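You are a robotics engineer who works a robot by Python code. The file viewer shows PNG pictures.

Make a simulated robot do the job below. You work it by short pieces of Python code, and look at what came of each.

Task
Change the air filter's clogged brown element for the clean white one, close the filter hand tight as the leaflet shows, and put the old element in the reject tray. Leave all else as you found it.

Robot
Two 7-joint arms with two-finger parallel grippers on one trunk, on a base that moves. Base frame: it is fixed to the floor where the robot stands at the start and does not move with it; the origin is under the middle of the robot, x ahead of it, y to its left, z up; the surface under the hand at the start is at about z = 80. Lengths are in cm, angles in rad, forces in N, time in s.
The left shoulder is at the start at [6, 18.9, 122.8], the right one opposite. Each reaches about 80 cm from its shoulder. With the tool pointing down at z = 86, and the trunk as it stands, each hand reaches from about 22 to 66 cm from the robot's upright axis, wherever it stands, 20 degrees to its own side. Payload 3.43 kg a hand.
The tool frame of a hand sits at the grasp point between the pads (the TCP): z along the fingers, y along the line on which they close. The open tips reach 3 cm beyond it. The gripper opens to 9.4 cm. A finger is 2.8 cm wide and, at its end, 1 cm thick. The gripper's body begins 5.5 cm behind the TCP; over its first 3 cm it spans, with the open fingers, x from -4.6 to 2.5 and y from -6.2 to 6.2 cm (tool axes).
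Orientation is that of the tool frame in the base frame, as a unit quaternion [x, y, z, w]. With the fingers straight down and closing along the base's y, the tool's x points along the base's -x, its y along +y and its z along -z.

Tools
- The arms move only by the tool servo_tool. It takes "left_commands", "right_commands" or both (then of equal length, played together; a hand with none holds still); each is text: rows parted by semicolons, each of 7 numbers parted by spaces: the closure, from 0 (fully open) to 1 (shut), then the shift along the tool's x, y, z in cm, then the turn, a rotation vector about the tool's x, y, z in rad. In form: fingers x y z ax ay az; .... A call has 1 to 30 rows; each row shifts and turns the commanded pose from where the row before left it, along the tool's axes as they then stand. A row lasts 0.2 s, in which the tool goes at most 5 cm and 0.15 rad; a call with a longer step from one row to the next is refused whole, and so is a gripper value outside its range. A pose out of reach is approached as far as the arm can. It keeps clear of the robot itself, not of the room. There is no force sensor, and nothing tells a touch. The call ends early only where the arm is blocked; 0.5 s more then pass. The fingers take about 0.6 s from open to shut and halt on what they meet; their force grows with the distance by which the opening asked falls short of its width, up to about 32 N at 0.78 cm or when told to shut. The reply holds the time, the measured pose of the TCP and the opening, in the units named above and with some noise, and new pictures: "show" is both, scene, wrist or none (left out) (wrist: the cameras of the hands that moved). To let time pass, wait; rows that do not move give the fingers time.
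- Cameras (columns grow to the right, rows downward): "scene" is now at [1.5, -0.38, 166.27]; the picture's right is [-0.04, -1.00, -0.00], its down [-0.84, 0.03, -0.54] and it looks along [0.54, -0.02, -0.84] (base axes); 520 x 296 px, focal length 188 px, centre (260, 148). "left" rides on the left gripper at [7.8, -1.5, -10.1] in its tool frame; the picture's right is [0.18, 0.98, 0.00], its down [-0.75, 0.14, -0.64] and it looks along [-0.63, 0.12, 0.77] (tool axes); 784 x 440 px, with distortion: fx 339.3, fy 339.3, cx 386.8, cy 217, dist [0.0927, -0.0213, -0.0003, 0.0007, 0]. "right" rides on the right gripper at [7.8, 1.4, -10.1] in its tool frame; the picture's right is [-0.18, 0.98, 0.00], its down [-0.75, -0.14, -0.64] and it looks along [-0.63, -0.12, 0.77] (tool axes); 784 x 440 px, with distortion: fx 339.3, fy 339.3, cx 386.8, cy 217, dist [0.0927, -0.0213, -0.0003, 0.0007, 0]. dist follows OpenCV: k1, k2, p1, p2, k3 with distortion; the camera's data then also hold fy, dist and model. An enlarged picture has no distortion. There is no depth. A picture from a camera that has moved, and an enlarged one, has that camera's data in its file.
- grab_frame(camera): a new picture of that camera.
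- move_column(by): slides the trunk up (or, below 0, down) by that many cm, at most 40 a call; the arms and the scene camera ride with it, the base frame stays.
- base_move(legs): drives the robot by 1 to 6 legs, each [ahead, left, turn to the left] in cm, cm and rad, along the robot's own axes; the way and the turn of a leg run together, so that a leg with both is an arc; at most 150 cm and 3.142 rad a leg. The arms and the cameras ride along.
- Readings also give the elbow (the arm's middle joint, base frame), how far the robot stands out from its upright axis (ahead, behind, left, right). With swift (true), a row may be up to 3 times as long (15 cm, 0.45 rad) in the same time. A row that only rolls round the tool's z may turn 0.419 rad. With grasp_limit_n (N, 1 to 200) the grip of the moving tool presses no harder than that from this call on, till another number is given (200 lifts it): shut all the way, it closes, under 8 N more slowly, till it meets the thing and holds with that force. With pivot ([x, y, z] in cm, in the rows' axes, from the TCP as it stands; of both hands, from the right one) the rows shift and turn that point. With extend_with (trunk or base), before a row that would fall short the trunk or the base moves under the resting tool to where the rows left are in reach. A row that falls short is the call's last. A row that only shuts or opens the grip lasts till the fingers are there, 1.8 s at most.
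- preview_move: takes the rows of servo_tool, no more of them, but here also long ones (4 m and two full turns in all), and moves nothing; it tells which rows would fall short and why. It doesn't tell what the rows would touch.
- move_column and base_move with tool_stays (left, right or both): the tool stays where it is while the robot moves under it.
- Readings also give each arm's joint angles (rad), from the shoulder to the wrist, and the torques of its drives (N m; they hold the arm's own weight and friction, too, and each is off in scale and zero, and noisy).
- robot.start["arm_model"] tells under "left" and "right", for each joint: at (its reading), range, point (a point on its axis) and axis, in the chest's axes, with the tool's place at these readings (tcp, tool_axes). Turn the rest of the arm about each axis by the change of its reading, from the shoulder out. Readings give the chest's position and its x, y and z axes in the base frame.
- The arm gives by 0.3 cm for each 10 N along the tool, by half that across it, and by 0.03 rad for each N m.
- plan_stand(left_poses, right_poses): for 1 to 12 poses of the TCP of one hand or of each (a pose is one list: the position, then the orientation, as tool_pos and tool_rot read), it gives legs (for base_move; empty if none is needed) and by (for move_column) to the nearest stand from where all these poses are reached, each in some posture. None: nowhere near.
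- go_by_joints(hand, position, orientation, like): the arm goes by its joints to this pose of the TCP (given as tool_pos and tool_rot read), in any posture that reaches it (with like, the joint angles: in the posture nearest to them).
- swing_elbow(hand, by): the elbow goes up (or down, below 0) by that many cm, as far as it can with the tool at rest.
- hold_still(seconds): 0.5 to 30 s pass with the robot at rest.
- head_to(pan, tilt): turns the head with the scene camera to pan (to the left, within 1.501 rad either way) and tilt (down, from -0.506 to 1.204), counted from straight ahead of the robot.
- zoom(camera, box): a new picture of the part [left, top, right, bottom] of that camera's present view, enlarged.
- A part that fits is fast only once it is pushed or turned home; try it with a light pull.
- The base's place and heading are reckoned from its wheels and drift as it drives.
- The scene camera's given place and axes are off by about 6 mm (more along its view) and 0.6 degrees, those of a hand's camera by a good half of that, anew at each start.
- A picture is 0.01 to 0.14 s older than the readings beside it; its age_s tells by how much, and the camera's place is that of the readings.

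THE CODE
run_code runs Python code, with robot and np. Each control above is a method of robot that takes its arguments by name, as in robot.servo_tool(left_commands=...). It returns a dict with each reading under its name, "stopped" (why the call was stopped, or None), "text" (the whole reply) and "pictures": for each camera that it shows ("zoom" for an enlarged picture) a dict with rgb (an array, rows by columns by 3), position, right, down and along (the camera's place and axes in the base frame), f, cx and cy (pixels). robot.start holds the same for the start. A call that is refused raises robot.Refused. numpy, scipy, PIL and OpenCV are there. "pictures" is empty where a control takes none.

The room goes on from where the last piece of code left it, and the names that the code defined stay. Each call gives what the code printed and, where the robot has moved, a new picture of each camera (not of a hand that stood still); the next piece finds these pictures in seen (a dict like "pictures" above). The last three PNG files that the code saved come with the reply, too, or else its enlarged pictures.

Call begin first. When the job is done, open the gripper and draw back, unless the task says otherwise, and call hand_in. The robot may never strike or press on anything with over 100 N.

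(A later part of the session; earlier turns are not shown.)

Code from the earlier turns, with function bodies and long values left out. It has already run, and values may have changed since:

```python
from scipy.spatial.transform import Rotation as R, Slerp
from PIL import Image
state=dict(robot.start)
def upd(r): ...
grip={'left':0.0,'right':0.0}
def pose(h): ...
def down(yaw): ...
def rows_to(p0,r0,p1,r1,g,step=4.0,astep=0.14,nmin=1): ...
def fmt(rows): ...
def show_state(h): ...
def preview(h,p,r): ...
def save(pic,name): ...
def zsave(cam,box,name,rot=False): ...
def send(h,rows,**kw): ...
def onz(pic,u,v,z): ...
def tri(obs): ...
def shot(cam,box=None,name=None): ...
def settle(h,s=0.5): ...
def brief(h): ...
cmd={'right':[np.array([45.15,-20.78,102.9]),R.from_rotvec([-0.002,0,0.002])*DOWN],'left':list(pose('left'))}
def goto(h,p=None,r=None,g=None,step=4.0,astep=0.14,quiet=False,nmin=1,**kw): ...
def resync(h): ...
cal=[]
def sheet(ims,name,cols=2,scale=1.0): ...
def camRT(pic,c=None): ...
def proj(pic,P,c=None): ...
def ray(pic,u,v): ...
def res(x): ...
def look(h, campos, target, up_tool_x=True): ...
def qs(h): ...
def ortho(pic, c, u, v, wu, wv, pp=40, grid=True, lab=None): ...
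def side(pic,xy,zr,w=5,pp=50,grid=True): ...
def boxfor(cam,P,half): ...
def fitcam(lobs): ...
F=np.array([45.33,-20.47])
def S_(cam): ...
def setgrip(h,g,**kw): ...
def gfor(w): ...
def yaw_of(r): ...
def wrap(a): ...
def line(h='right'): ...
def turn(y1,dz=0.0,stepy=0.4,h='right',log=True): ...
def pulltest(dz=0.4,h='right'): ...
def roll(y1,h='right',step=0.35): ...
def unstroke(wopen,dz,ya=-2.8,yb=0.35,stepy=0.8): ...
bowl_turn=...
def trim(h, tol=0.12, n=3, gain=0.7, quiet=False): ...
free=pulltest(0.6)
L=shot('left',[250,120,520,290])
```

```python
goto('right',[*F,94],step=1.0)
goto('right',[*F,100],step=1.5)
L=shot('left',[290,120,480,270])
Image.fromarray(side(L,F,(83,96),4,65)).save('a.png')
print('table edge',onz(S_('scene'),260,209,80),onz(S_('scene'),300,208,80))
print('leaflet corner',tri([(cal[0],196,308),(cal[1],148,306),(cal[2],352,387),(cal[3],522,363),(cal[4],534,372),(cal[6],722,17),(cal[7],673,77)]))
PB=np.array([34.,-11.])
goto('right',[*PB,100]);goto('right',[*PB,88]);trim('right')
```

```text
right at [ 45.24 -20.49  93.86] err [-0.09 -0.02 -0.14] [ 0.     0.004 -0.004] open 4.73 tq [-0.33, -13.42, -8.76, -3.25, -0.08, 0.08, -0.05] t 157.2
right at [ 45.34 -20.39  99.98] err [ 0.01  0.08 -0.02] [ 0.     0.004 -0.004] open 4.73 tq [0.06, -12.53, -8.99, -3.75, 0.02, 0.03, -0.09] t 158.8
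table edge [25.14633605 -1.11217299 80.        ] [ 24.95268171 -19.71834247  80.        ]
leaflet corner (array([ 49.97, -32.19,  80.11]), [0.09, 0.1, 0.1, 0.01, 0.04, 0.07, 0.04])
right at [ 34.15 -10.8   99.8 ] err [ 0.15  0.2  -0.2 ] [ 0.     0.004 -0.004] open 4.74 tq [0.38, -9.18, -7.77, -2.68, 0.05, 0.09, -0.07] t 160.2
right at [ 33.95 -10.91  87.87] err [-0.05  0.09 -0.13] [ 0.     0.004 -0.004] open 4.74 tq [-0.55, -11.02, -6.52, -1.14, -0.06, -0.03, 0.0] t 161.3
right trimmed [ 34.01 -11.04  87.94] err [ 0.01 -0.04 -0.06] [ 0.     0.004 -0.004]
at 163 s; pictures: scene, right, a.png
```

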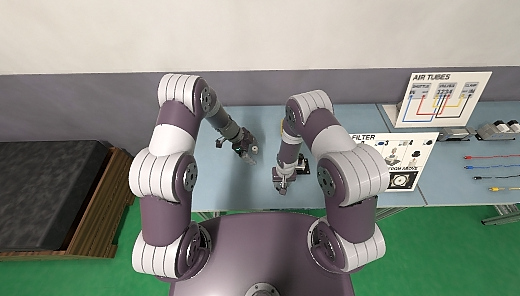

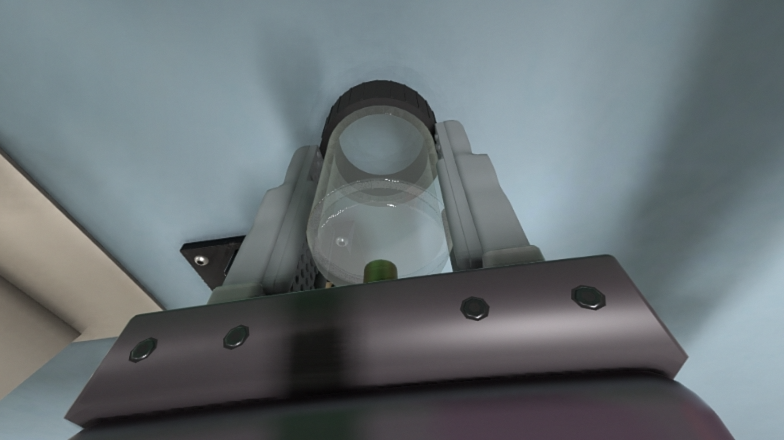

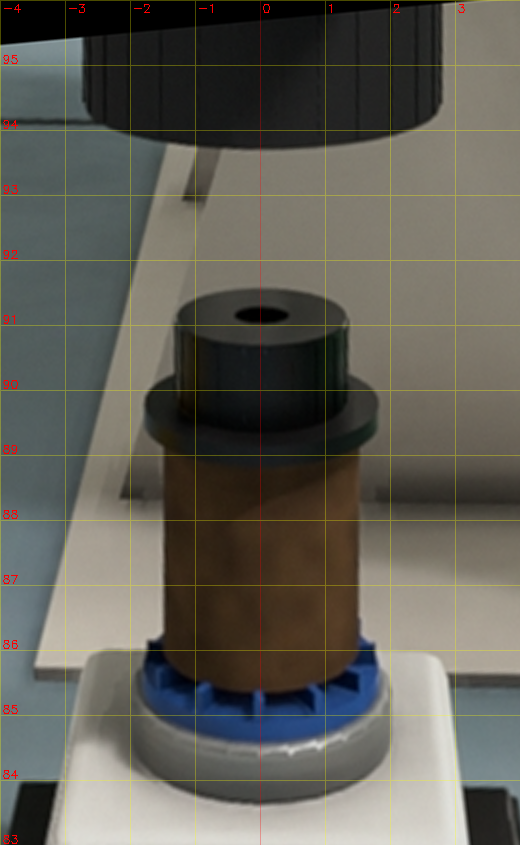

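```python
def tq(h='right',n=1):
    return np.array(state[h+'_joint torques'])
def descend(z1,step=0.15,h='right',thr=3.0,log=True):
    # go down in small steps; stop when the shoulder torques drop by thr
    p=cmd[h][0].copy();base=[];hit=False
    while p[2]>z1+1e-6:
        p[2]=max(z1,p[2]-step);goto(h,p,quiet=True)
        t=tq(h);s_=t[1]+t[2];pm=pose(h)[0]
        if log: print('cmd z %.2f z %.2f'%(p[2],pm[2]),'dxy',np.round(pm[:2]-p[:2],2),'sum %.1f'%s_,t)
        if len(base)>=2 and s_-np.median(base[:3])>thr: hit=True;break
        base.append(s_)
    return hit
goto('right',[*PB,86.7],step=1)
print(descend(85.2))
```

```text
right at [ 34.1  -10.96  86.59] err [ 0.1   0.04 -0.11] [ 0.     0.004 -0.004] open 4.74 tq [0.0, -10.77, -7.06, -1.36, -0.01, 0.08, -0.06] t 163.8
cmd z 86.55 z 86.53 dxy [ 0.05 -0.02] sum -17.8 [ -0.05 -11.02  -6.76  -1.25   0.02  -0.03  -0.06]
cmd z 86.40 z 86.39 dxy [ 0.17 -0.04] sum -17.5 [  0.15 -10.68  -6.86  -1.41  -0.04   0.    -0.03]
cmd z 86.25 z 86.25 dxy [0.12 0.05] sum -18.4 [  0.52 -11.19  -7.26  -1.     0.07   0.09  -0.08]
cmd z 86.10 z 86.14 dxy [ 0.1  -0.05] sum -18.0 [  0.02 -11.2   -6.81  -1.02   0.04  -0.07  -0.08]
cmd z 85.95 z 85.89 dxy [0.   0.04] sum -17.8 [ -0.1  -11.08  -6.74  -1.22   0.02  -0.07  -0.03]
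cmd z 85.80 z 85.85 dxy [ 0.07 -0.11] sum -17.9 [  0.04 -11.28  -6.67  -1.24   0.03  -0.07  -0.07]
cmd z 85.65 z 85.55 dxy [ 0.07 -0.03] sum -18.1 [ -0.04 -11.57  -6.55  -0.72   0.02  -0.05  -0.03]
cmd z 85.50 z 85.49 dxy [ 0.27 -0.03] sum -17.9 [-8.000e-02 -1.127e+01 -6.580e+00 -1.230e+00 -1.000e-02 -4.000e-02
 -4.000e-02]
cmd z 85.35 z 85.44 dxy [ 0.24 -0.03] sum -18.0 [  0.1  -10.87  -7.17  -1.39  -0.05   0.09  -0.03]
cmd z 85.20 z 85.32 dxy [0.04 0.  ] sum -17.4 [  0.07 -10.72  -6.72  -1.39   0.03  -0.07  -0.08]
False
at 170 s; pictures: scene, right
```

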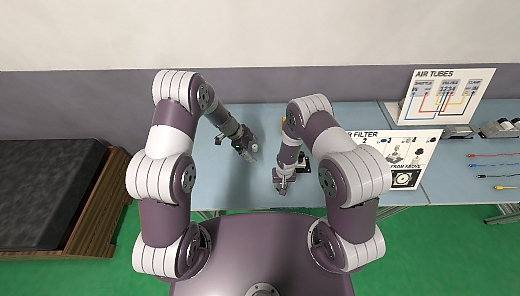

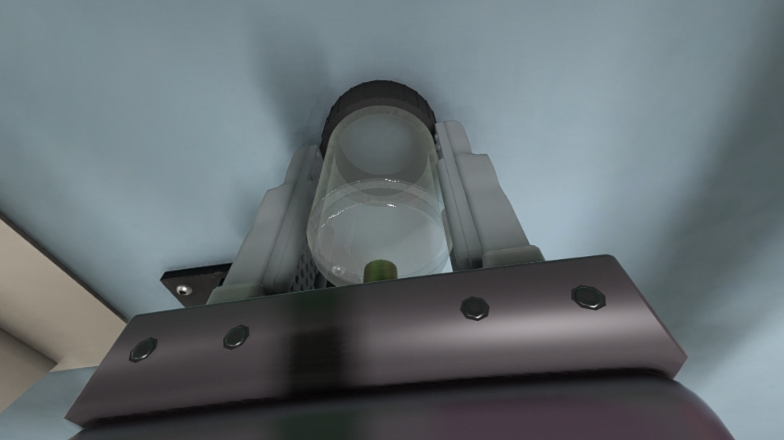

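```python
np.set_printoptions(suppress=True,linewidth=160)
print(state['chest position'],state['trunk travel left (down, up)'],state['left_tool_pos'],cmd['left'][0])
L=shot('left',boxfor('left',[*PB,83],70))
save(L,'b.png')
Image.fromarray(side(L,PB,(78,88),5,55)).save('a.png')
```

```text
[0.29, 0.1, 120.99] [-78.3, 20.7] [44.92, 2.08, 98.24] [44.99256287  2.1214285  98.13076148]
at 170 s; pictures: b.png, a.png
```

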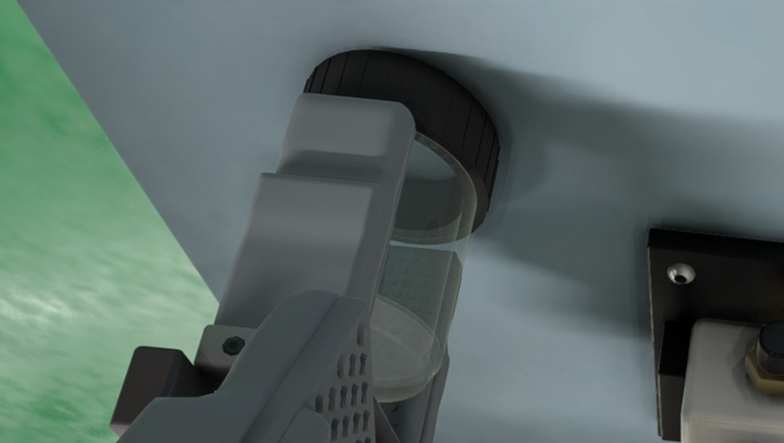

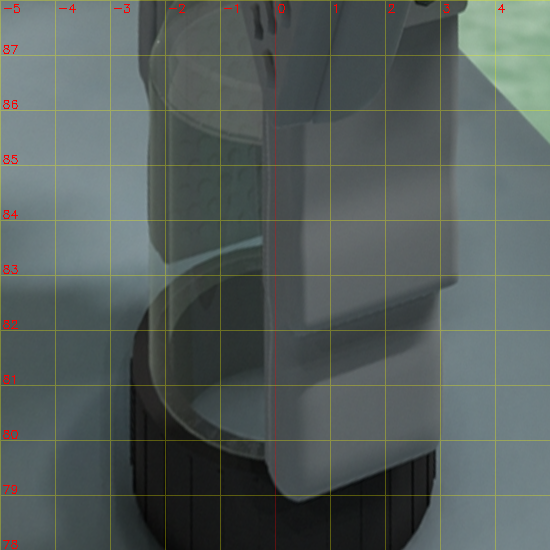

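```python
print(descend(84.6,0.1))
```

```text
cmd z 85.10 z 85.31 dxy [0.05 0.  ] sum -16.1 [-0.08 -9.89 -6.19 -1.34 -0.02 -0.14 -0.02]
cmd z 85.00 z 85.30 dxy [0.04 0.  ] sum -15.0 [-0.13 -8.85 -6.12 -1.03 -0.1  -0.17 -0.02]
cmd z 84.90 z 85.30 dxy [ 0.04 -0.01] sum -13.7 [ 0.84 -8.51 -5.2  -0.79 -0.65 -0.02  0.31]
cmd z 84.80 z 85.30 dxy [ 0.04 -0.01] sum -12.1 [ 0.25 -7.26 -4.8  -0.85 -0.12 -0.28  0.13]
cmd z 84.70 z 85.30 dxy [ 0.04 -0.01] sum -11.5 [-1.48 -7.17 -4.31 -1.47  0.43 -0.33 -0.33]
True
at 171 s; pictures: scene
```

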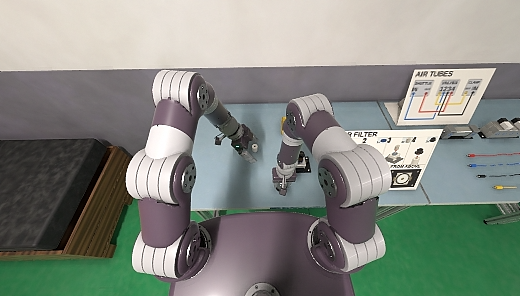

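```python
goto('right',[*PB,85.2]);setgrip('right',gfor(7.0));ZB=85.3
goto('right',[*PB,99],step=3)
goto('right',[*F,99],down(-1.57),g=gfor(4.6));trim('right')
goto('right',[*F,93.2],step=2);trim('right')
L=shot('left',[290,120,480,270])
Image.fromarray(side(L,F,(83,96),4,65)).save('a.png')
```

```text
right at [ 34.06 -11.02  85.31] err [ 0.06 -0.02  0.11] [ 0.002  0.004 -0.002] open 4.74 tq [0.2, -10.48, -5.9, -1.21, 0.04, -0.08, -0.04] t 171.7
right grip 0.25531914893617025 open 7.04 at [ 34.11 -10.93  85.27] tq [0.05, -10.81, -6.86, -1.4, -0.07, 0.04, -0.02]
right at [ 34.07 -11.14  98.92] err [ 0.07 -0.14 -0.08] [ 0.002  0.002 -0.002] open 7.04 tq [-0.37, -9.23, -8.02, -2.59, 0.06, 0.04, 0.01] t 174.0
right at [ 45.32 -20.5   99.  ] err [-0.01 -0.03  0.  ] [ 0.     0.    -0.002] open 4.64 tq [-0.38, -12.38, -8.84, -3.71, -0.07, -0.11, -0.06] t 177.0
right trimmed [ 45.32 -20.5   99.  ] err [-0.01 -0.03  0.  ] [ 0.     0.    -0.002]
right at [ 45.44 -20.49  93.29] err [ 0.11 -0.02  0.09] [ 0.     0.    -0.001] open 4.64 tq [0.0, -13.48, -8.39, -3.0, 0.01, -0.08, -0.06] t 178.2
right trimmed [ 45.44 -20.49  93.29] err [ 0.11 -0.02  0.09] [ 0.     0.    -0.001]
at 178 s; pictures: scene, right, a.png
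```

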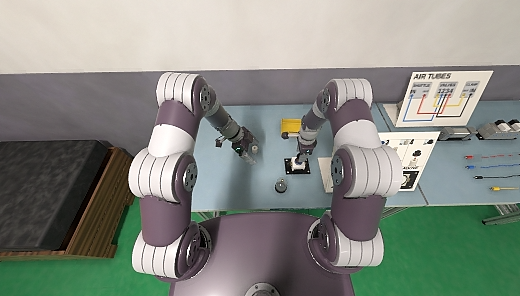

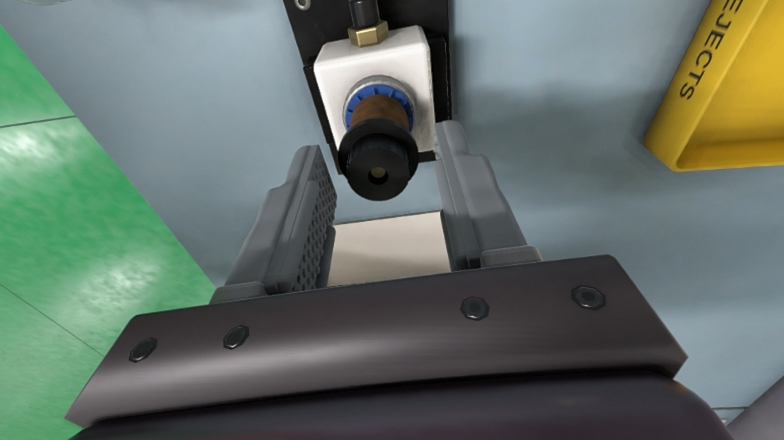

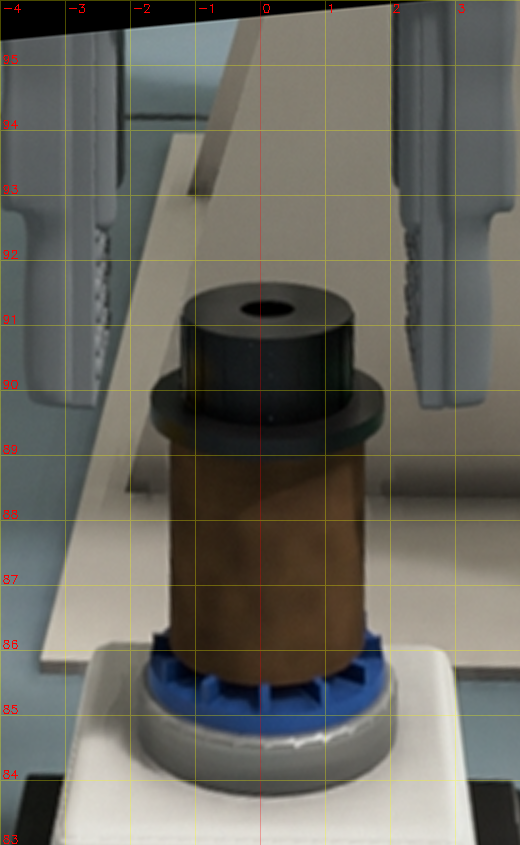

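```python
roll(-2.8);goto('right',[*F,93.1]);trim('right')
setgrip('right',gfor(3.2));setgrip('right',1.0)
G0=shot('right',[290,70,470,220])
for y in np.arange(-2.78,-2.55,0.04):
    goto('right',r=down(y),quiet=True);line()
turn(-2.1,0,0.1)
G1=shot('right',[290,70,470,220]);sheet([G0,G1],'a.png')
```

```text
right at [ 45.53 -20.56  93.15] err [ 0.2  -0.09  0.05] [-0.002 -0.    -0.004] open 4.64 tq [-0.24, -12.82, -8.57, -3.27, -0.02, -0.1, -0.05] t 180.2
right trimmed [ 45.38 -20.49  93.15] err [ 0.05 -0.02  0.05] [-0.002 -0.    -0.004]
right grip 0.6595744680851063 open 3.23 at [ 45.38 -20.52  93.15] tq [-0.01, -13.06, -8.6, -3.14, 0.01, -0.03, -0.04]
right grip 1.0 open 2.42 at [ 45.4  -20.55  93.15] tq [-1.3, -12.82, -8.45, -2.93, 0.27, 0.15, -0.06]
cmd -2.780 meas -2.790 lag 0.010 dp [ 0.07 -0.08  0.05] z 93.15 open 2.42 tq [-1.03, -12.68, -8.85, -3.18, 0.09, 0.0, -0.16]
cmd -2.740 meas -2.747 lag 0.007 dp [ 0.07 -0.08  0.05] z 93.15 open 2.42 tq [-0.98, -13.03, -8.78, -3.04, 0.12, -0.07, -0.14]
cmd -2.700 meas -2.710 lag 0.010 dp [ 0.07 -0.08  0.05] z 93.15 open 2.42 tq [-1.19, -13.42, -9.29, -3.92, 0.1, -0.53, -0.15]
cmd -2.660 meas -2.669 lag 0.009 dp [ 0.07 -0.08  0.05] z 93.15 open 2.42 tq [-1.12, -13.48, -9.36, -4.0, -0.02, -0.66, -0.09]
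cmd -2.620 meas -2.630 lag 0.010 dp [ 0.07 -0.07  0.05] z 93.15 open 2.42 tq [-1.29, -13.1, -9.76, -4.31, -0.04, -0.36, -0.11]
cmd -2.580 meas -2.589 lag 0.009 dp [ 0.07 -0.07  0.06] z 93.16 open 2.42 tq [-1.26, -13.28, -9.79, -4.28, 0.09, -0.33, -0.16]
cmd -2.484 meas -2.494 lag 0.010 dp [ 0.07 -0.07  0.06] z 93.16 open 2.42 tq [-1.16, -13.42, -9.56, -4.06, -0.03, -0.45, -0.05]
cmd -2.388 meas -2.396 lag 0.008 dp [ 0.06 -0.06  0.06] z 93.16 open 2.42 tq [-1.04, -13.25, -9.68, -4.17, 0.19, -0.42, -0.14]
cmd -2.292 meas -2.301 lag 0.009 dp [ 0.06 -0.06  0.06] z 93.16 open 2.42 tq [-1.17, -13.78, -9.32, -3.87, 0.09, -0.6, -0.15]
cmd -2.196 meas -2.202 lag 0.006 dp [ 0.06 -0.06  0.06] z 93.16 open 2.42 tq [-1.02, -12.9, -9.6, -4.2, 0.17, -0.37, -0.13]
cmd -2.100 meas -2.103 lag 0.003 dp [ 0.05 -0.05  0.06] z 93.16 open 2.42 tq [-0.97, -12.97, -9.63, -4.26, 0.24, -0.37, -0.12]
at 189 s; pictures: scene, right, a.png
```

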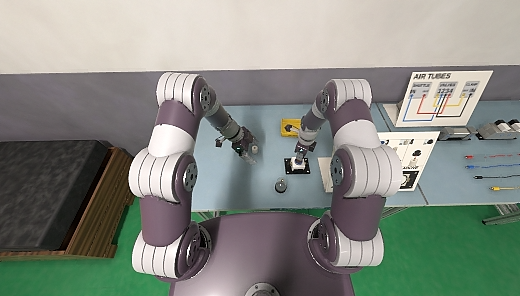

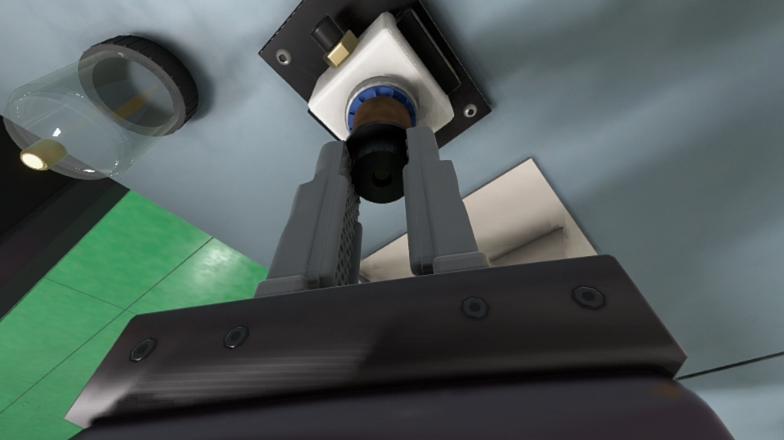

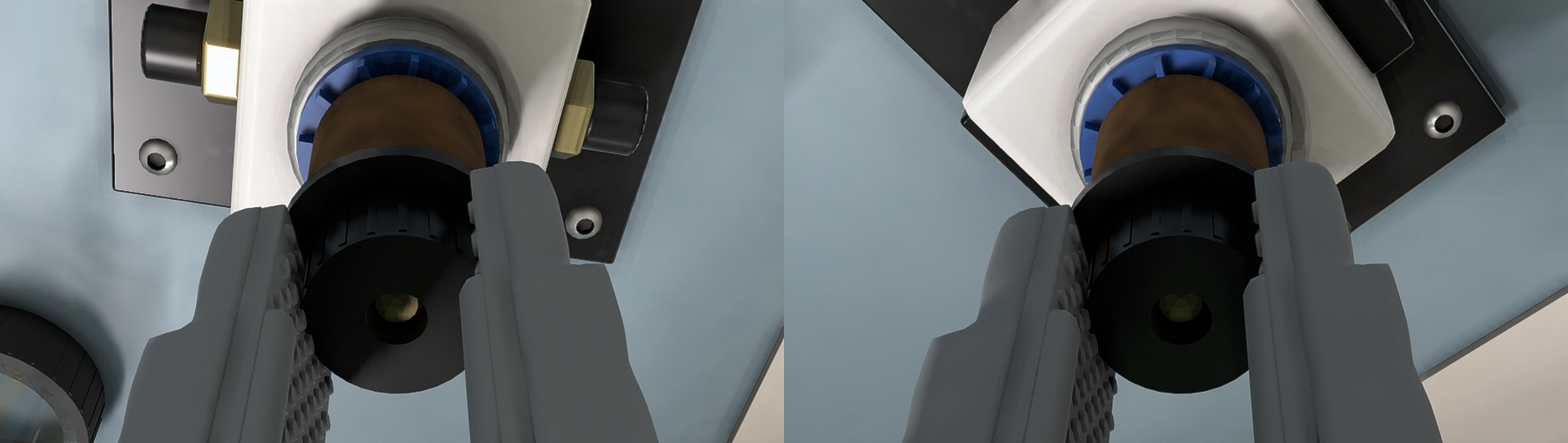

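```python
turn(0.35,0.05,0.8)
nut_turn=3.15
def unstroke(wopen,z,dz,ya=-2.8,yb=0.35,stepy=0.8,pull=0.45):
    setgrip('right',gfor(wopen));roll(ya);goto('right',[*F,z],quiet=True);trim('right');setgrip('right',1.0)
    turn(yb,dz,stepy)
    return pulltest(pull)
free=pulltest(0.45)
if not free:
    free=unstroke(3.8,93.15,0.06);nut_turn+=3.15
print(free,nut_turn)
if not free:
    setgrip('right',gfor(3.8));roll(-1.57)
L=shot('left',[290,120,480,270])
Image.fromarray(side(L,F,(83,96),4,65)).save('a.png')
```

```text
cmd -1.488 meas -1.493 lag 0.006 dp [ 0.01 -0.02  0.18] z 93.29 open 2.42 tq [-1.03, -13.42, -9.58, -4.06, 0.16, -0.32, -0.08]
cmd -0.875 meas -0.880 lag 0.005 dp [-0.02 -0.03  0.19] z 93.31 open 2.42 tq [-1.03, -13.57, -9.4, -3.87, 0.21, -0.42, -0.06]
cmd -0.262 meas -0.263 lag 0.000 dp [-0.03 -0.06  0.18] z 93.32 open 2.42 tq [-1.33, -12.31, -9.71, -4.75, 0.03, -0.71, 0.01]
cmd 0.350 meas 0.348 lag 0.002 dp [-0.09 -0.27  0.01] z 93.16 open 2.42 tq [-1.36, -12.7, -9.76, -4.93, 0.21, -0.89, -0.04]
cmd 0.350 meas 0.350 lag 0.000 dp [-0.08 -0.27 -0.44] z 93.16 open 2.42 tq [-0.82, -17.24, -12.42, -5.34, 0.19, -0.47, -0.04]
pull rise 0.00
cmd 0.350 meas 0.350 lag 0.000 dp [-0.08 -0.27  0.01] z 93.16 open 2.42 tq [-1.05, -13.27, -9.89, -4.48, 0.22, -0.54, -0.06]
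right grip 0.5957446808510638 open 3.82 at [ 45.56 -20.45  93.23] tq [-0.09, -13.08, -8.67, -2.96, 0.0, 0.03, -0.05]
right trimmed [ 45.37 -20.55  93.26] err [ 0.04 -0.08  0.11] [ 0.    -0.002 -0.006]
right grip 1.0 open 2.43 at [ 45.4  -20.6   93.26] tq [-0.28, -12.95, -8.53, -2.87, 0.02, 0.09, -0.01]
cmd -2.012 meas -2.008 lag -0.004 dp [ 0.   -0.06  0.11] z 93.28 open 2.43 tq [0.12, -12.58, -7.91, -2.9, -0.03, -0.23, -0.07]
cmd -1.225 meas -1.225 lag 0.000 dp [-0.05 -0.03  0.12] z 93.30 open 2.43 tq [0.02, -13.07, -8.7, -3.85, 0.01, -0.72, -0.12]
cmd -0.437 meas -0.440 lag 0.002 dp [-0.04 -0.03  0.14] z 93.34 open 2.43 tq [-1.06, -12.8, -9.62, -4.95, 0.09, -0.85, -0.11]
cmd 0.350 meas 0.348 lag 0.002 dp [-0.14 -0.22  0.04] z 93.25 open 2.43 tq [-1.21, -12.54, -9.11, -4.28, 0.13, -1.07, -0.01]
cmd 0.350 meas 0.350 lag 0.000 dp [-0.14 -0.22 -0.41] z 93.25 open 2.43 tq [-0.7, -16.12, -11.48, -4.96, 0.21, -0.47, -0.11]
pull rise 0.00
cmd 0.350 meas 0.350 lag 0.000 dp [-0.14 -0.22  0.04] z 93.25 open 2.43 tq [-1.06, -11.3, -8.41, -3.95, 0.31, -0.8, -0.06]
False 6.3
right grip 0.5957446808510638 open 3.81 at [ 45.44 -20.45  93.08] tq [-0.07, -12.97, -8.58, -3.03, 0.01, -0.01, -0.05]
at 211 s; pictures: scene, right, a.png
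```

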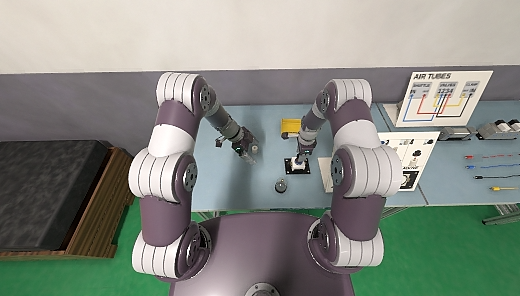

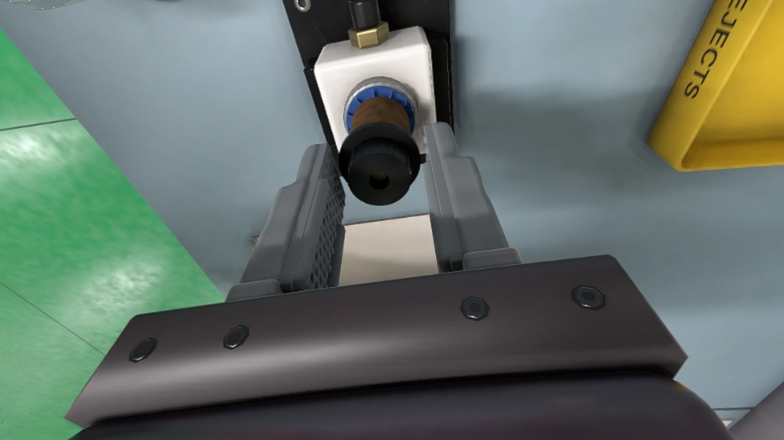

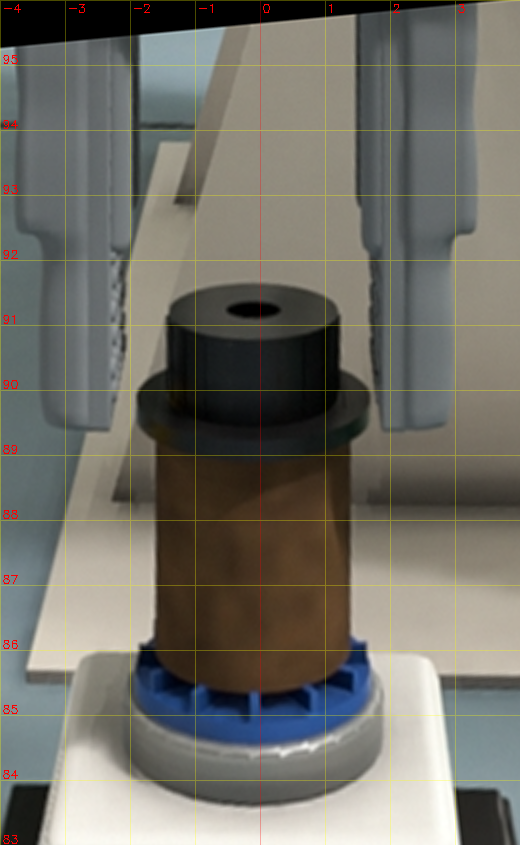

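```python
for k in range(4):
    free=unstroke(3.8,93.1+0.02*nut_turn,0.06,stepy=1.6);nut_turn+=3.15
    print('turn',nut_turn,free)
    if free:break
L=shot('left',[290,120,480,270])
Image.fromarray(side(L,F,(83,96),4,65)).save('a.png')
```

```text
right grip 0.5957446808510638 open 3.81 at [ 45.48 -20.45  93.2 ] tq [-0.08, -13.02, -8.72, -3.08, 0.01, -0.02, -0.1]
right trimmed [ 45.42 -20.47  93.12] err [ 0.09  0.   -0.11] [0.    0.    0.002]
right grip 1.0 open 2.46 at [ 45.47 -20.52  93.27] tq [0.16, -12.53, -7.47, -2.26, 0.15, 0.06, -0.11]
cmd -1.225 meas -1.225 lag 0.000 dp [ 0.   -0.13 -0.06] z 93.20 open 2.46 tq [-0.71, -13.96, -9.24, -3.92, 0.15, -0.6, -0.05]
cmd 0.350 meas 0.352 lag -0.002 dp [-0.15 -0.18 -0.03] z 93.26 open 2.46 tq [-1.08, -12.51, -9.61, -4.51, 0.39, -0.68, -0.04]
cmd 0.350 meas 0.352 lag -0.002 dp [-0.15 -0.18 -0.48] z 93.26 open 2.45 tq [-0.76, -16.48, -12.02, -5.44, 0.32, -0.44, -0.14]
pull rise 0.00
cmd 0.350 meas 0.352 lag -0.002 dp [-0.15 -0.18 -0.03] z 93.26 open 2.45 tq [-1.84, -12.48, -9.49, -4.73, 0.48, -0.92, -0.08]
turn 9.45 False
right grip 0.5957446808510638 open 3.85 at [ 45.37 -20.48  93.24] tq [0.01, -13.14, -8.59, -2.97, 0.01, 0.02, -0.07]
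right trimmed [ 45.23 -20.42  93.3 ] err [-0.1   0.05  0.01] [ 0.    -0.002 -0.002]
right grip 1.0 open 2.44 at [ 45.39 -20.68  93.32] tq [-1.6, -12.64, -8.01, -2.31, 0.34, 0.34, -0.07]
cmd -1.225 meas -1.228 lag 0.003 dp [ 0.02 -0.18  0.04] z 93.36 open 2.44 tq [-2.12, -13.13, -8.51, -2.87, 0.42, -0.07, -0.07]
cmd 0.350 meas 0.346 lag 0.004 dp [-0.1  -0.13  0.11] z 93.46 open 2.44 tq [-2.05, -12.29, -8.59, -3.29, 0.39, 0.16, -0.06]
cmd 0.350 meas 0.348 lag 0.002 dp [-0.09 -0.13 -0.33] z 93.47 open 2.44 tq [-1.67, -16.33, -11.69, -4.52, 0.3, 0.15, -0.07]
pull rise 0.01
cmd 0.350 meas 0.348 lag 0.002 dp [-0.1  -0.13  0.11] z 93.46 open 2.44 tq [-2.0, -11.44, -7.9, -2.71, 0.46, 0.13, -0.1]
turn 12.6 False
right grip 0.5957446808510638 open 3.85 at [ 45.4  -20.37  93.31] tq [-0.07, -12.87, -8.71, -3.17, 0.08, 0.1, -0.09]
right trimmed [ 45.34 -20.55  93.24] err [ 0.01 -0.08 -0.11] [-0.002  0.002  0.002]
right grip 1.0 open 2.45 at [ 45.41 -20.59  93.37] tq [-1.44, -13.22, -8.34, -2.64, 0.25, -0.01, -0.06]
cmd -1.225 meas -1.227 lag 0.002 dp [-0.04  0.01  0.03] z 93.41 open 2.44 tq [0.4, -12.98, -8.83, -3.07, -0.11, 0.03, -0.05]
cmd 0.350 meas 0.348 lag 0.002 dp [-0.07 -0.15 -0.12] z 93.29 open 2.44 tq [-0.87, -12.99, -8.63, -3.06, 0.24, 0.04, -0.07]
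cmd 0.350 meas 0.350 lag 0.000 dp [-0.06 -0.15 -0.57] z 93.29 open 2.44 tq [-0.53, -17.4, -12.29, -4.97, 0.23, 0.04, -0.11]
pull rise 0.00
cmd 0.350 meas 0.350 lag 0.000 dp [-0.06 -0.15 -0.12] z 93.29 open 2.44 tq [-0.62, -13.55, -10.1, -4.26, 0.07, -0.27, -0.02]
turn 15.75 False
right grip 0.5957446808510638 open 3.81 at [ 45.26 -20.51  93.41] tq [0.03, -12.83, -8.61, -3.09, 0.02, 0.02, -0.07]
right trimmed [ 45.22 -20.53  93.45] err [-0.11 -0.06  0.04] [ 0.003 -0.006 -0.004]
right grip 1.0 open 2.45 at [ 45.25 -20.57  93.49] tq [-1.61, -11.35, -7.92, -2.91, 0.21, 0.02, -0.06]
cmd -1.225 meas -1.227 lag 0.002 dp [-0.04 -0.16 -0.08] z 93.36 open 2.45 tq [-1.04, -11.92, -6.93, -1.68, 0.23, 0.25, -0.08]
cmd 0.350 meas 0.348 lag 0.002 dp [-0.02 -0.13 -0.08] z 93.39 open 2.45 tq [-1.1, -12.01, -7.82, -2.74, 0.19, 0.05, -0.1]
cmd 0.350 meas 0.348 lag 0.002 dp [-0.02 -0.13 -0.52] z 93.40 open 2.45 tq [-0.7, -16.26, -11.4, -4.43, 0.16, 0.09, -0.03]
pull rise 0.01
cmd 0.350 meas 0.348 lag 0.002 dp [-0.02 -0.13 -0.08] z 93.39 open 2.45 tq [-0.86, -12.71, -9.3, -3.8, 0.25, -0.14, -0.05]
turn 18.9 False
at 259 s; pictures: scene, right, a.png
```

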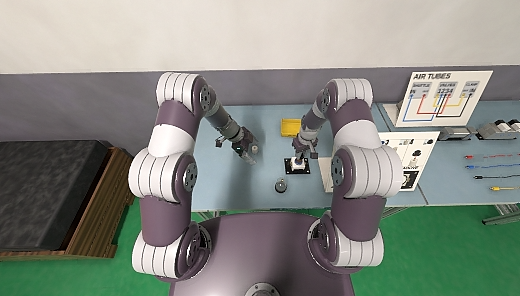

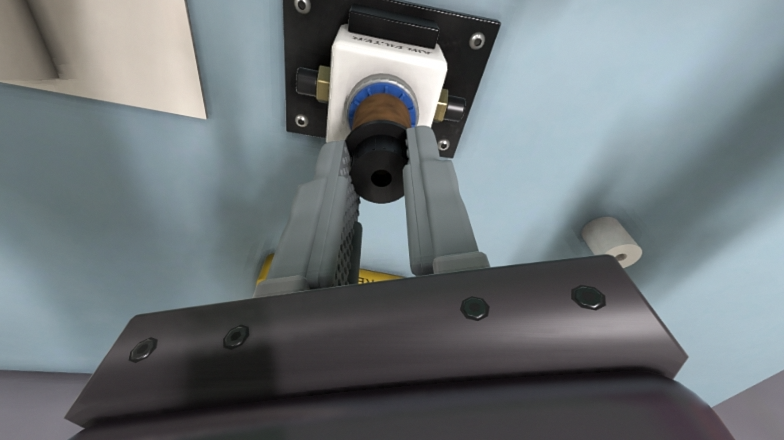

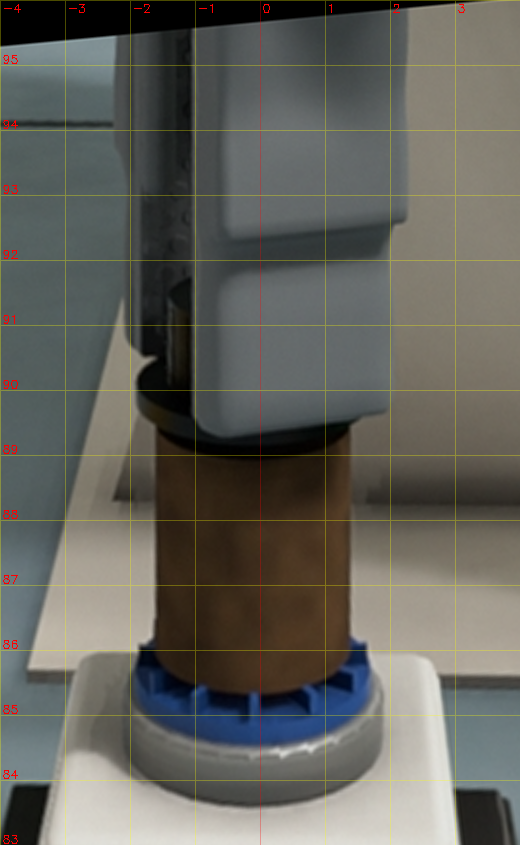

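```python
for k in range(4):
    free=unstroke(3.8,93.1+0.02*nut_turn,0.06,stepy=1.6);nut_turn+=3.15
    print('turn',nut_turn,free)
    if free:break
L=shot('left',[290,120,480,270])
Image.fromarray(side(L,F,(83,96),4,65)).save('a.png')
```

```text
right grip 0.5957446808510638 open 3.84 at [ 45.29 -20.5   93.33] tq [0.08, -12.55, -8.63, -3.34, 0.0, 0.07, -0.06]
right trimmed [ 45.22 -20.45  93.4 ] err [-0.11  0.02 -0.08] [0.002 0.    0.002]
right grip 1.0 open 2.44 at [ 45.45 -20.65  93.5 ] tq [-1.16, -12.22, -7.42, -2.12, 0.21, 0.41, -0.04]
cmd -1.225 meas -1.223 lag -0.002 dp [-0.08  0.    0.04] z 93.55 open 2.44 tq [-1.29, -11.55, -7.18, -1.9, 0.28, 0.47, -0.01]
cmd 0.350 meas 0.346 lag 0.004 dp [ 0.05 -0.07 -0.07] z 93.47 open 2.44 tq [-2.2, -11.42, -7.69, -2.91, 0.38, 0.11, -0.08]
cmd 0.350 meas 0.350 lag 0.000 dp [ 0.06 -0.07 -0.52] z 93.47 open 2.44 tq [-1.82, -15.1, -9.92, -3.13, 0.37, 0.49, -0.08]
pull rise 0.00
cmd 0.350 meas 0.350 lag 0.000 dp [ 0.05 -0.06 -0.07] z 93.47 open 2.44 tq [-3.11, -11.23, -7.21, -1.83, 0.69, 0.55, -0.11]
turn 22.049999999999997 False
right grip 0.5957446808510638 open 3.87 at [ 45.11 -20.46  93.53] tq [-0.96, -12.69, -8.08, -2.73, 0.19, 0.26, -0.04]
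right trimmed [ 45.42 -20.38  93.51] err [ 0.09  0.09 -0.03] [-0.002 -0.    -0.002]
right grip 1.0 open 2.49 at [ 45.38 -20.5   93.6 ] tq [-1.96, -11.73, -7.31, -1.48, 0.42, 0.93, -0.05]
cmd -1.225 meas -1.228 lag 0.003 dp [-0.03  0.01 -0.06] z 93.51 open 2.49 tq [-1.0, -11.81, -7.15, -1.83, 0.16, 0.3, -0.09]
cmd 0.350 meas 0.344 lag 0.006 dp [-0.03 -0.2  -0.08] z 93.52 open 2.49 tq [-3.59, -11.92, -8.76, -3.93, 0.63, -0.38, -0.08]
cmd 0.350 meas 0.356 lag -0.006 dp [-0.04 -0.2  -0.53] z 93.52 open 2.49 tq [-3.22, -16.37, -11.26, -4.15, 0.74, 0.07, -0.14]
pull rise 0.00
cmd 0.350 meas 0.356 lag -0.006 dp [-0.04 -0.2  -0.08] z 93.52 open 2.49 tq [-3.31, -12.43, -8.79, -3.32, 0.59, -0.04, -0.04]
turn 25.199999999999996 False
right grip 0.5957446808510638 open 3.78 at [ 45.38 -20.46  93.63] tq [0.28, -12.77, -8.81, -3.17, 0.02, 0.02, -0.07]
right trimmed [ 45.31 -20.43  93.52] err [-0.02  0.04 -0.08] [-0.001 -0.004  0.004]
right grip 1.0 open 2.42 at [ 45.32 -20.5   93.55] tq [-0.98, -11.68, -7.38, -1.97, 0.22, 0.3, -0.04]
cmd -1.225 meas -1.220 lag -0.005 dp [-0.02 -0.04 -0.05] z 93.58 open 2.42 tq [0.17, -11.4, -8.07, -2.91, 0.06, 0.07, 0.0]
cmd 0.350 meas 0.354 lag -0.004 dp [-0.09 -0.1  -0.09] z 93.57 open 2.42 tq [-1.22, -13.36, -8.67, -3.25, 0.12, -0.19, -0.02]
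cmd 0.350 meas 0.350 lag 0.000 dp [-0.02  0.01 -0.12] z 93.99 open 2.42 tq [-0.55, -13.01, -8.59, -3.18, 0.16, -0.1, -0.08]
pull rise 0.42
turn 28.349999999999994 True
at 296 s; pictures: scene, right, a.png
```

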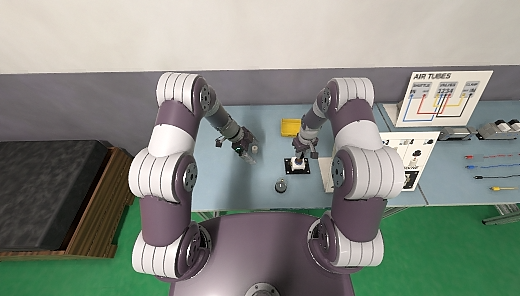

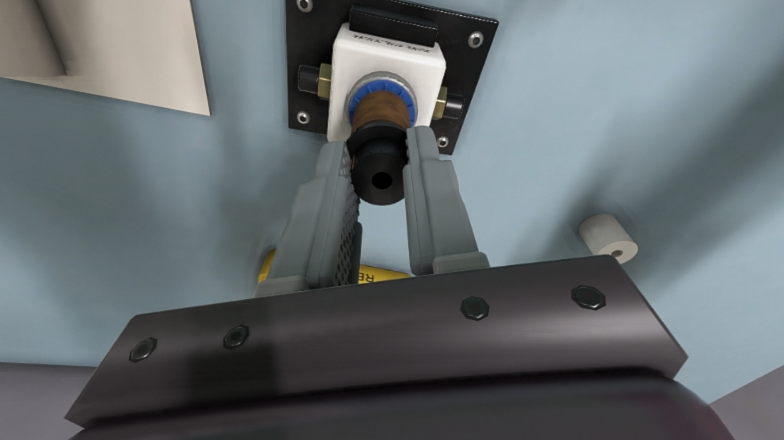

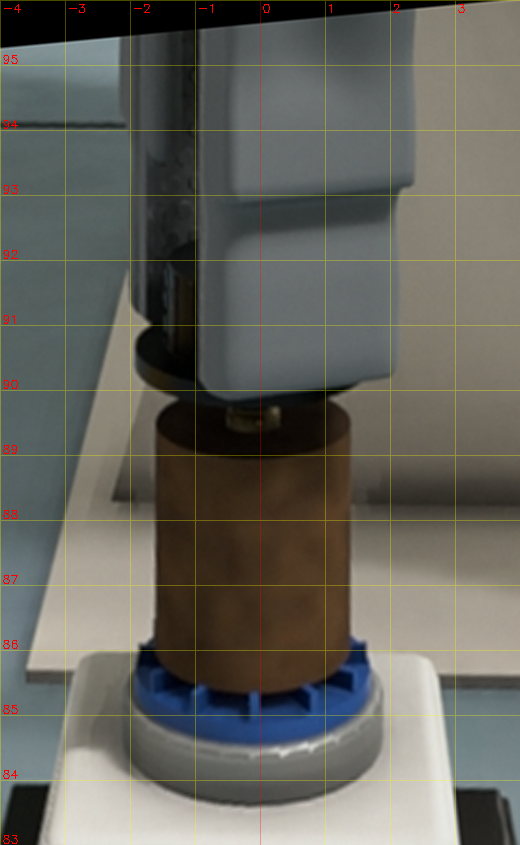

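```python
goto('right',[*F,96.5],step=0.8)
NUTREF=shot('right',[290,40,470,220]);
L=shot('left',[290,120,480,270])
sheet([side(L,F,(83,96),4,65),NUTREF],'a.png')
PN=np.array([55.,-12.])
goto('right',[*F,99]);goto('right',[*PN,99],down(0));goto('right',[*PN,84.3]);trim('right')
print(descend(82.8,0.12,thr=2.2))
```

```text
right at [ 45.08 -20.69  96.49] err [-0.25 -0.22 -0.01] [-0.004 -0.003  0.002] open 2.42 tq [0.17, -11.99, -8.88, -3.63, 0.01, 0.09, -0.06] t 297.4
right at [ 45.3  -20.51  98.91] err [-0.03 -0.04 -0.09] [-0.006 -0.001  0.002] open 2.42 tq [-0.18, -12.05, -9.11, -3.9, -0.04, 0.09, -0.03] t 298.2
right at [ 54.91 -11.79  98.95] err [-0.09  0.21 -0.05] [ 0.    -0.004  0.004] open 2.42 tq [0.4, -15.93, -10.32, -4.36, 0.08, 0.08, -0.11] t 299.6
right at [ 55.04 -12.03  84.01] err [ 0.04 -0.03 -0.29] [ 0.    -0.002  0.004] open 2.42 tq [-0.28, -17.03, -9.46, -3.96, -0.08, -0.01, -0.01] t 300.9
right trimmed [ 54.94 -12.02  84.22] err [-0.06 -0.02 -0.08] [ 0.    -0.002  0.006]
cmd z 84.18 z 84.12 dxy [-0.01 -0.02] sum -26.4 [ -0.29 -17.    -9.43  -4.     0.    -0.04  -0.02]
cmd z 84.06 z 84.00 dxy [-0.1  -0.05] sum -25.9 [  0.07 -16.69  -9.24  -3.96   0.01  -0.03  -0.04]
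cmd z 83.94 z 83.92 dxy [ 0.   -0.06] sum -26.4 [  0.   -17.02  -9.43  -4.09   0.01  -0.06  -0.04]
cmd z 83.82 z 83.91 dxy [0.1  0.03] sum -26.4 [  0.03 -17.02  -9.34  -4.08   0.    -0.04  -0.04]
cmd z 83.70 z 83.69 dxy [-0.05 -0.03] sum -26.3 [  0.11 -16.89  -9.44  -4.21   0.    -0.06  -0.07]
cmd z 83.58 z 83.63 dxy [-0.1   0.05] sum -26.0 [ -0.18 -16.75  -9.26  -3.98  -0.02  -0.05  -0.04]
cmd z 83.46 z 83.42 dxy [-0.02  0.02] sum -26.4 [  0.14 -17.08  -9.31  -3.97   0.01  -0.05  -0.07]
cmd z 83.34 z 83.31 dxy [0.12 0.  ] sum -26.1 [ -0.07 -17.03  -9.12  -3.77   0.03  -0.08  -0.05]
cmd z 83.22 z 83.26 dxy [0.1  0.01] sum -24.5 [  0.01 -15.56  -8.98  -3.87   0.08  -0.02  -0.06]
cmd z 83.10 z 83.26 dxy [0.07 0.01] sum -21.2 [ -0.2  -13.63  -7.55  -3.1    0.14   0.13  -0.1 ]
True
at 307 s; pictures: scene, right, a.png
```

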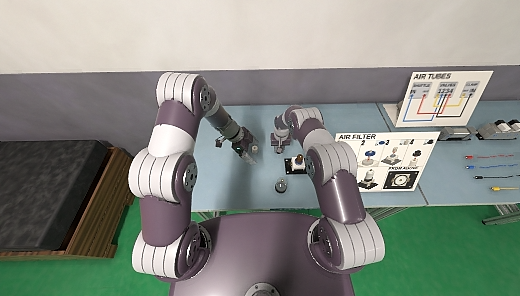

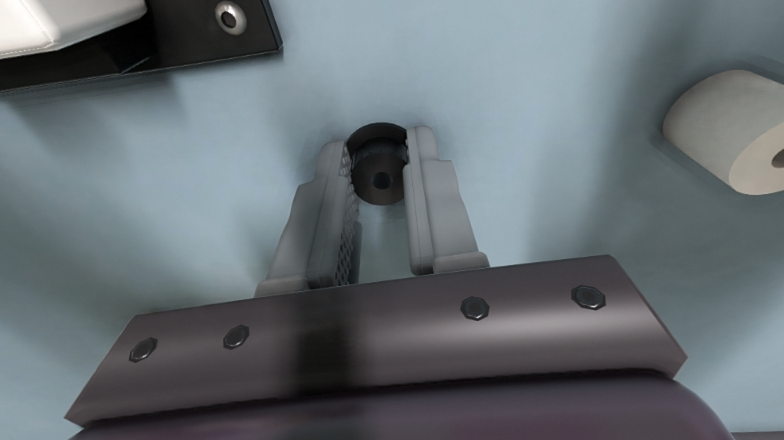

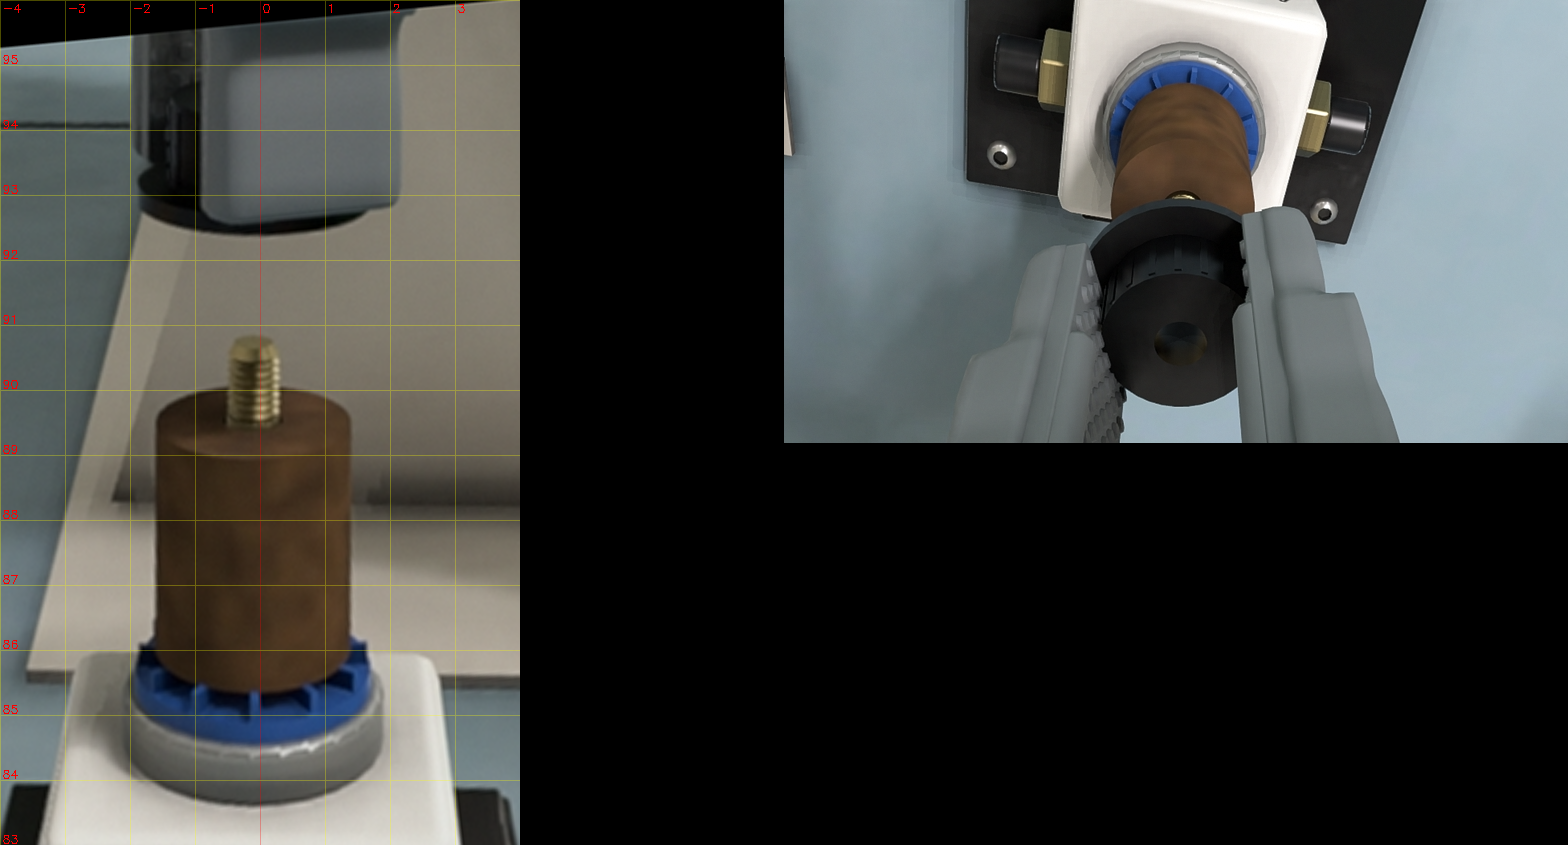

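```python
goto('right',[*PN,83.25]);ZN=83.26
NUTON=shot('right',[290,90,470,220])
setgrip('right',gfor(4.6));
goto('right',[*PN,88],step=2);NUTV=shot('right',[290,20,470,170])
goto('right',[*PN,98]);goto('right',[*F,98],g=gfor(5.0));goto('right',[*F,90.6],step=2);trim('right',0.09)
B0=shot('right',[290,70,470,240])
setgrip('right',gfor(3.5));setgrip('right',1.0,grasp_limit_n=12)
B1=shot('right',[290,70,470,240])
L=shot('left',[290,120,480,270])
Image.fromarray(side(L,F,(83,96),4,65)).save('a.png')
sheet([NUTON,NUTV,B0,B1],'b.png')
```

```text
right at [ 54.93 -11.96  83.19] err [-0.07  0.04 -0.06] [ 0.    -0.004  0.004] open 2.42 tq [-0.54, -15.4, -7.92, -3.02, -0.03, 0.05, -0.02] t 307.8
right grip 0.5106382978723405 open 4.64 at [ 54.91 -11.96  83.16] tq [0.08, -16.66, -9.49, -4.0, -0.02, 0.02, -0.06]
right at [ 55.09 -12.12  87.96] err [ 0.09 -0.12 -0.04] [ 0.    -0.002  0.004] open 4.64 tq [0.02, -16.2, -9.95, -4.48, -0.03, 0.07, -0.03] t 309.8
right at [ 54.93 -11.95  97.98] err [-0.07  0.05 -0.02] [ 0.    -0.002  0.004] open 4.64 tq [0.18, -15.33, -10.27, -4.76, 0.03, 0.1, -0.07] t 311.0
right at [ 45.43 -20.37  97.86] err [ 0.1   0.1  -0.14] [ 0.002 -0.002  0.006] open 5.02 tq [-0.37, -12.01, -9.05, -3.7, -0.04, 0.09, -0.04] t 312.4
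right at [ 45.36 -20.54  90.68] err [ 0.03 -0.07  0.08] [ 0.    -0.002  0.004] open 5.02 tq [0.28, -13.78, -8.26, -2.68, 0.01, -0.06, -0.09] t 313.6
right trimmed [ 45.36 -20.54  90.68] err [ 0.03 -0.07  0.08] [ 0.    -0.002  0.004]
right grip 0.6276595744680851 open 3.55 at [ 45.41 -20.52  90.66] tq [0.02, -13.04, -8.51, -3.0, 0.02, 0.02, -0.05]
right grip 1.0 open 2.93 at [ 45.38 -20.56  90.76] tq [-0.93, -13.14, -8.5, -3.04, 0.16, 0.08, -0.04]
at 317 s; pictures: scene, right, a.png, b.png
```

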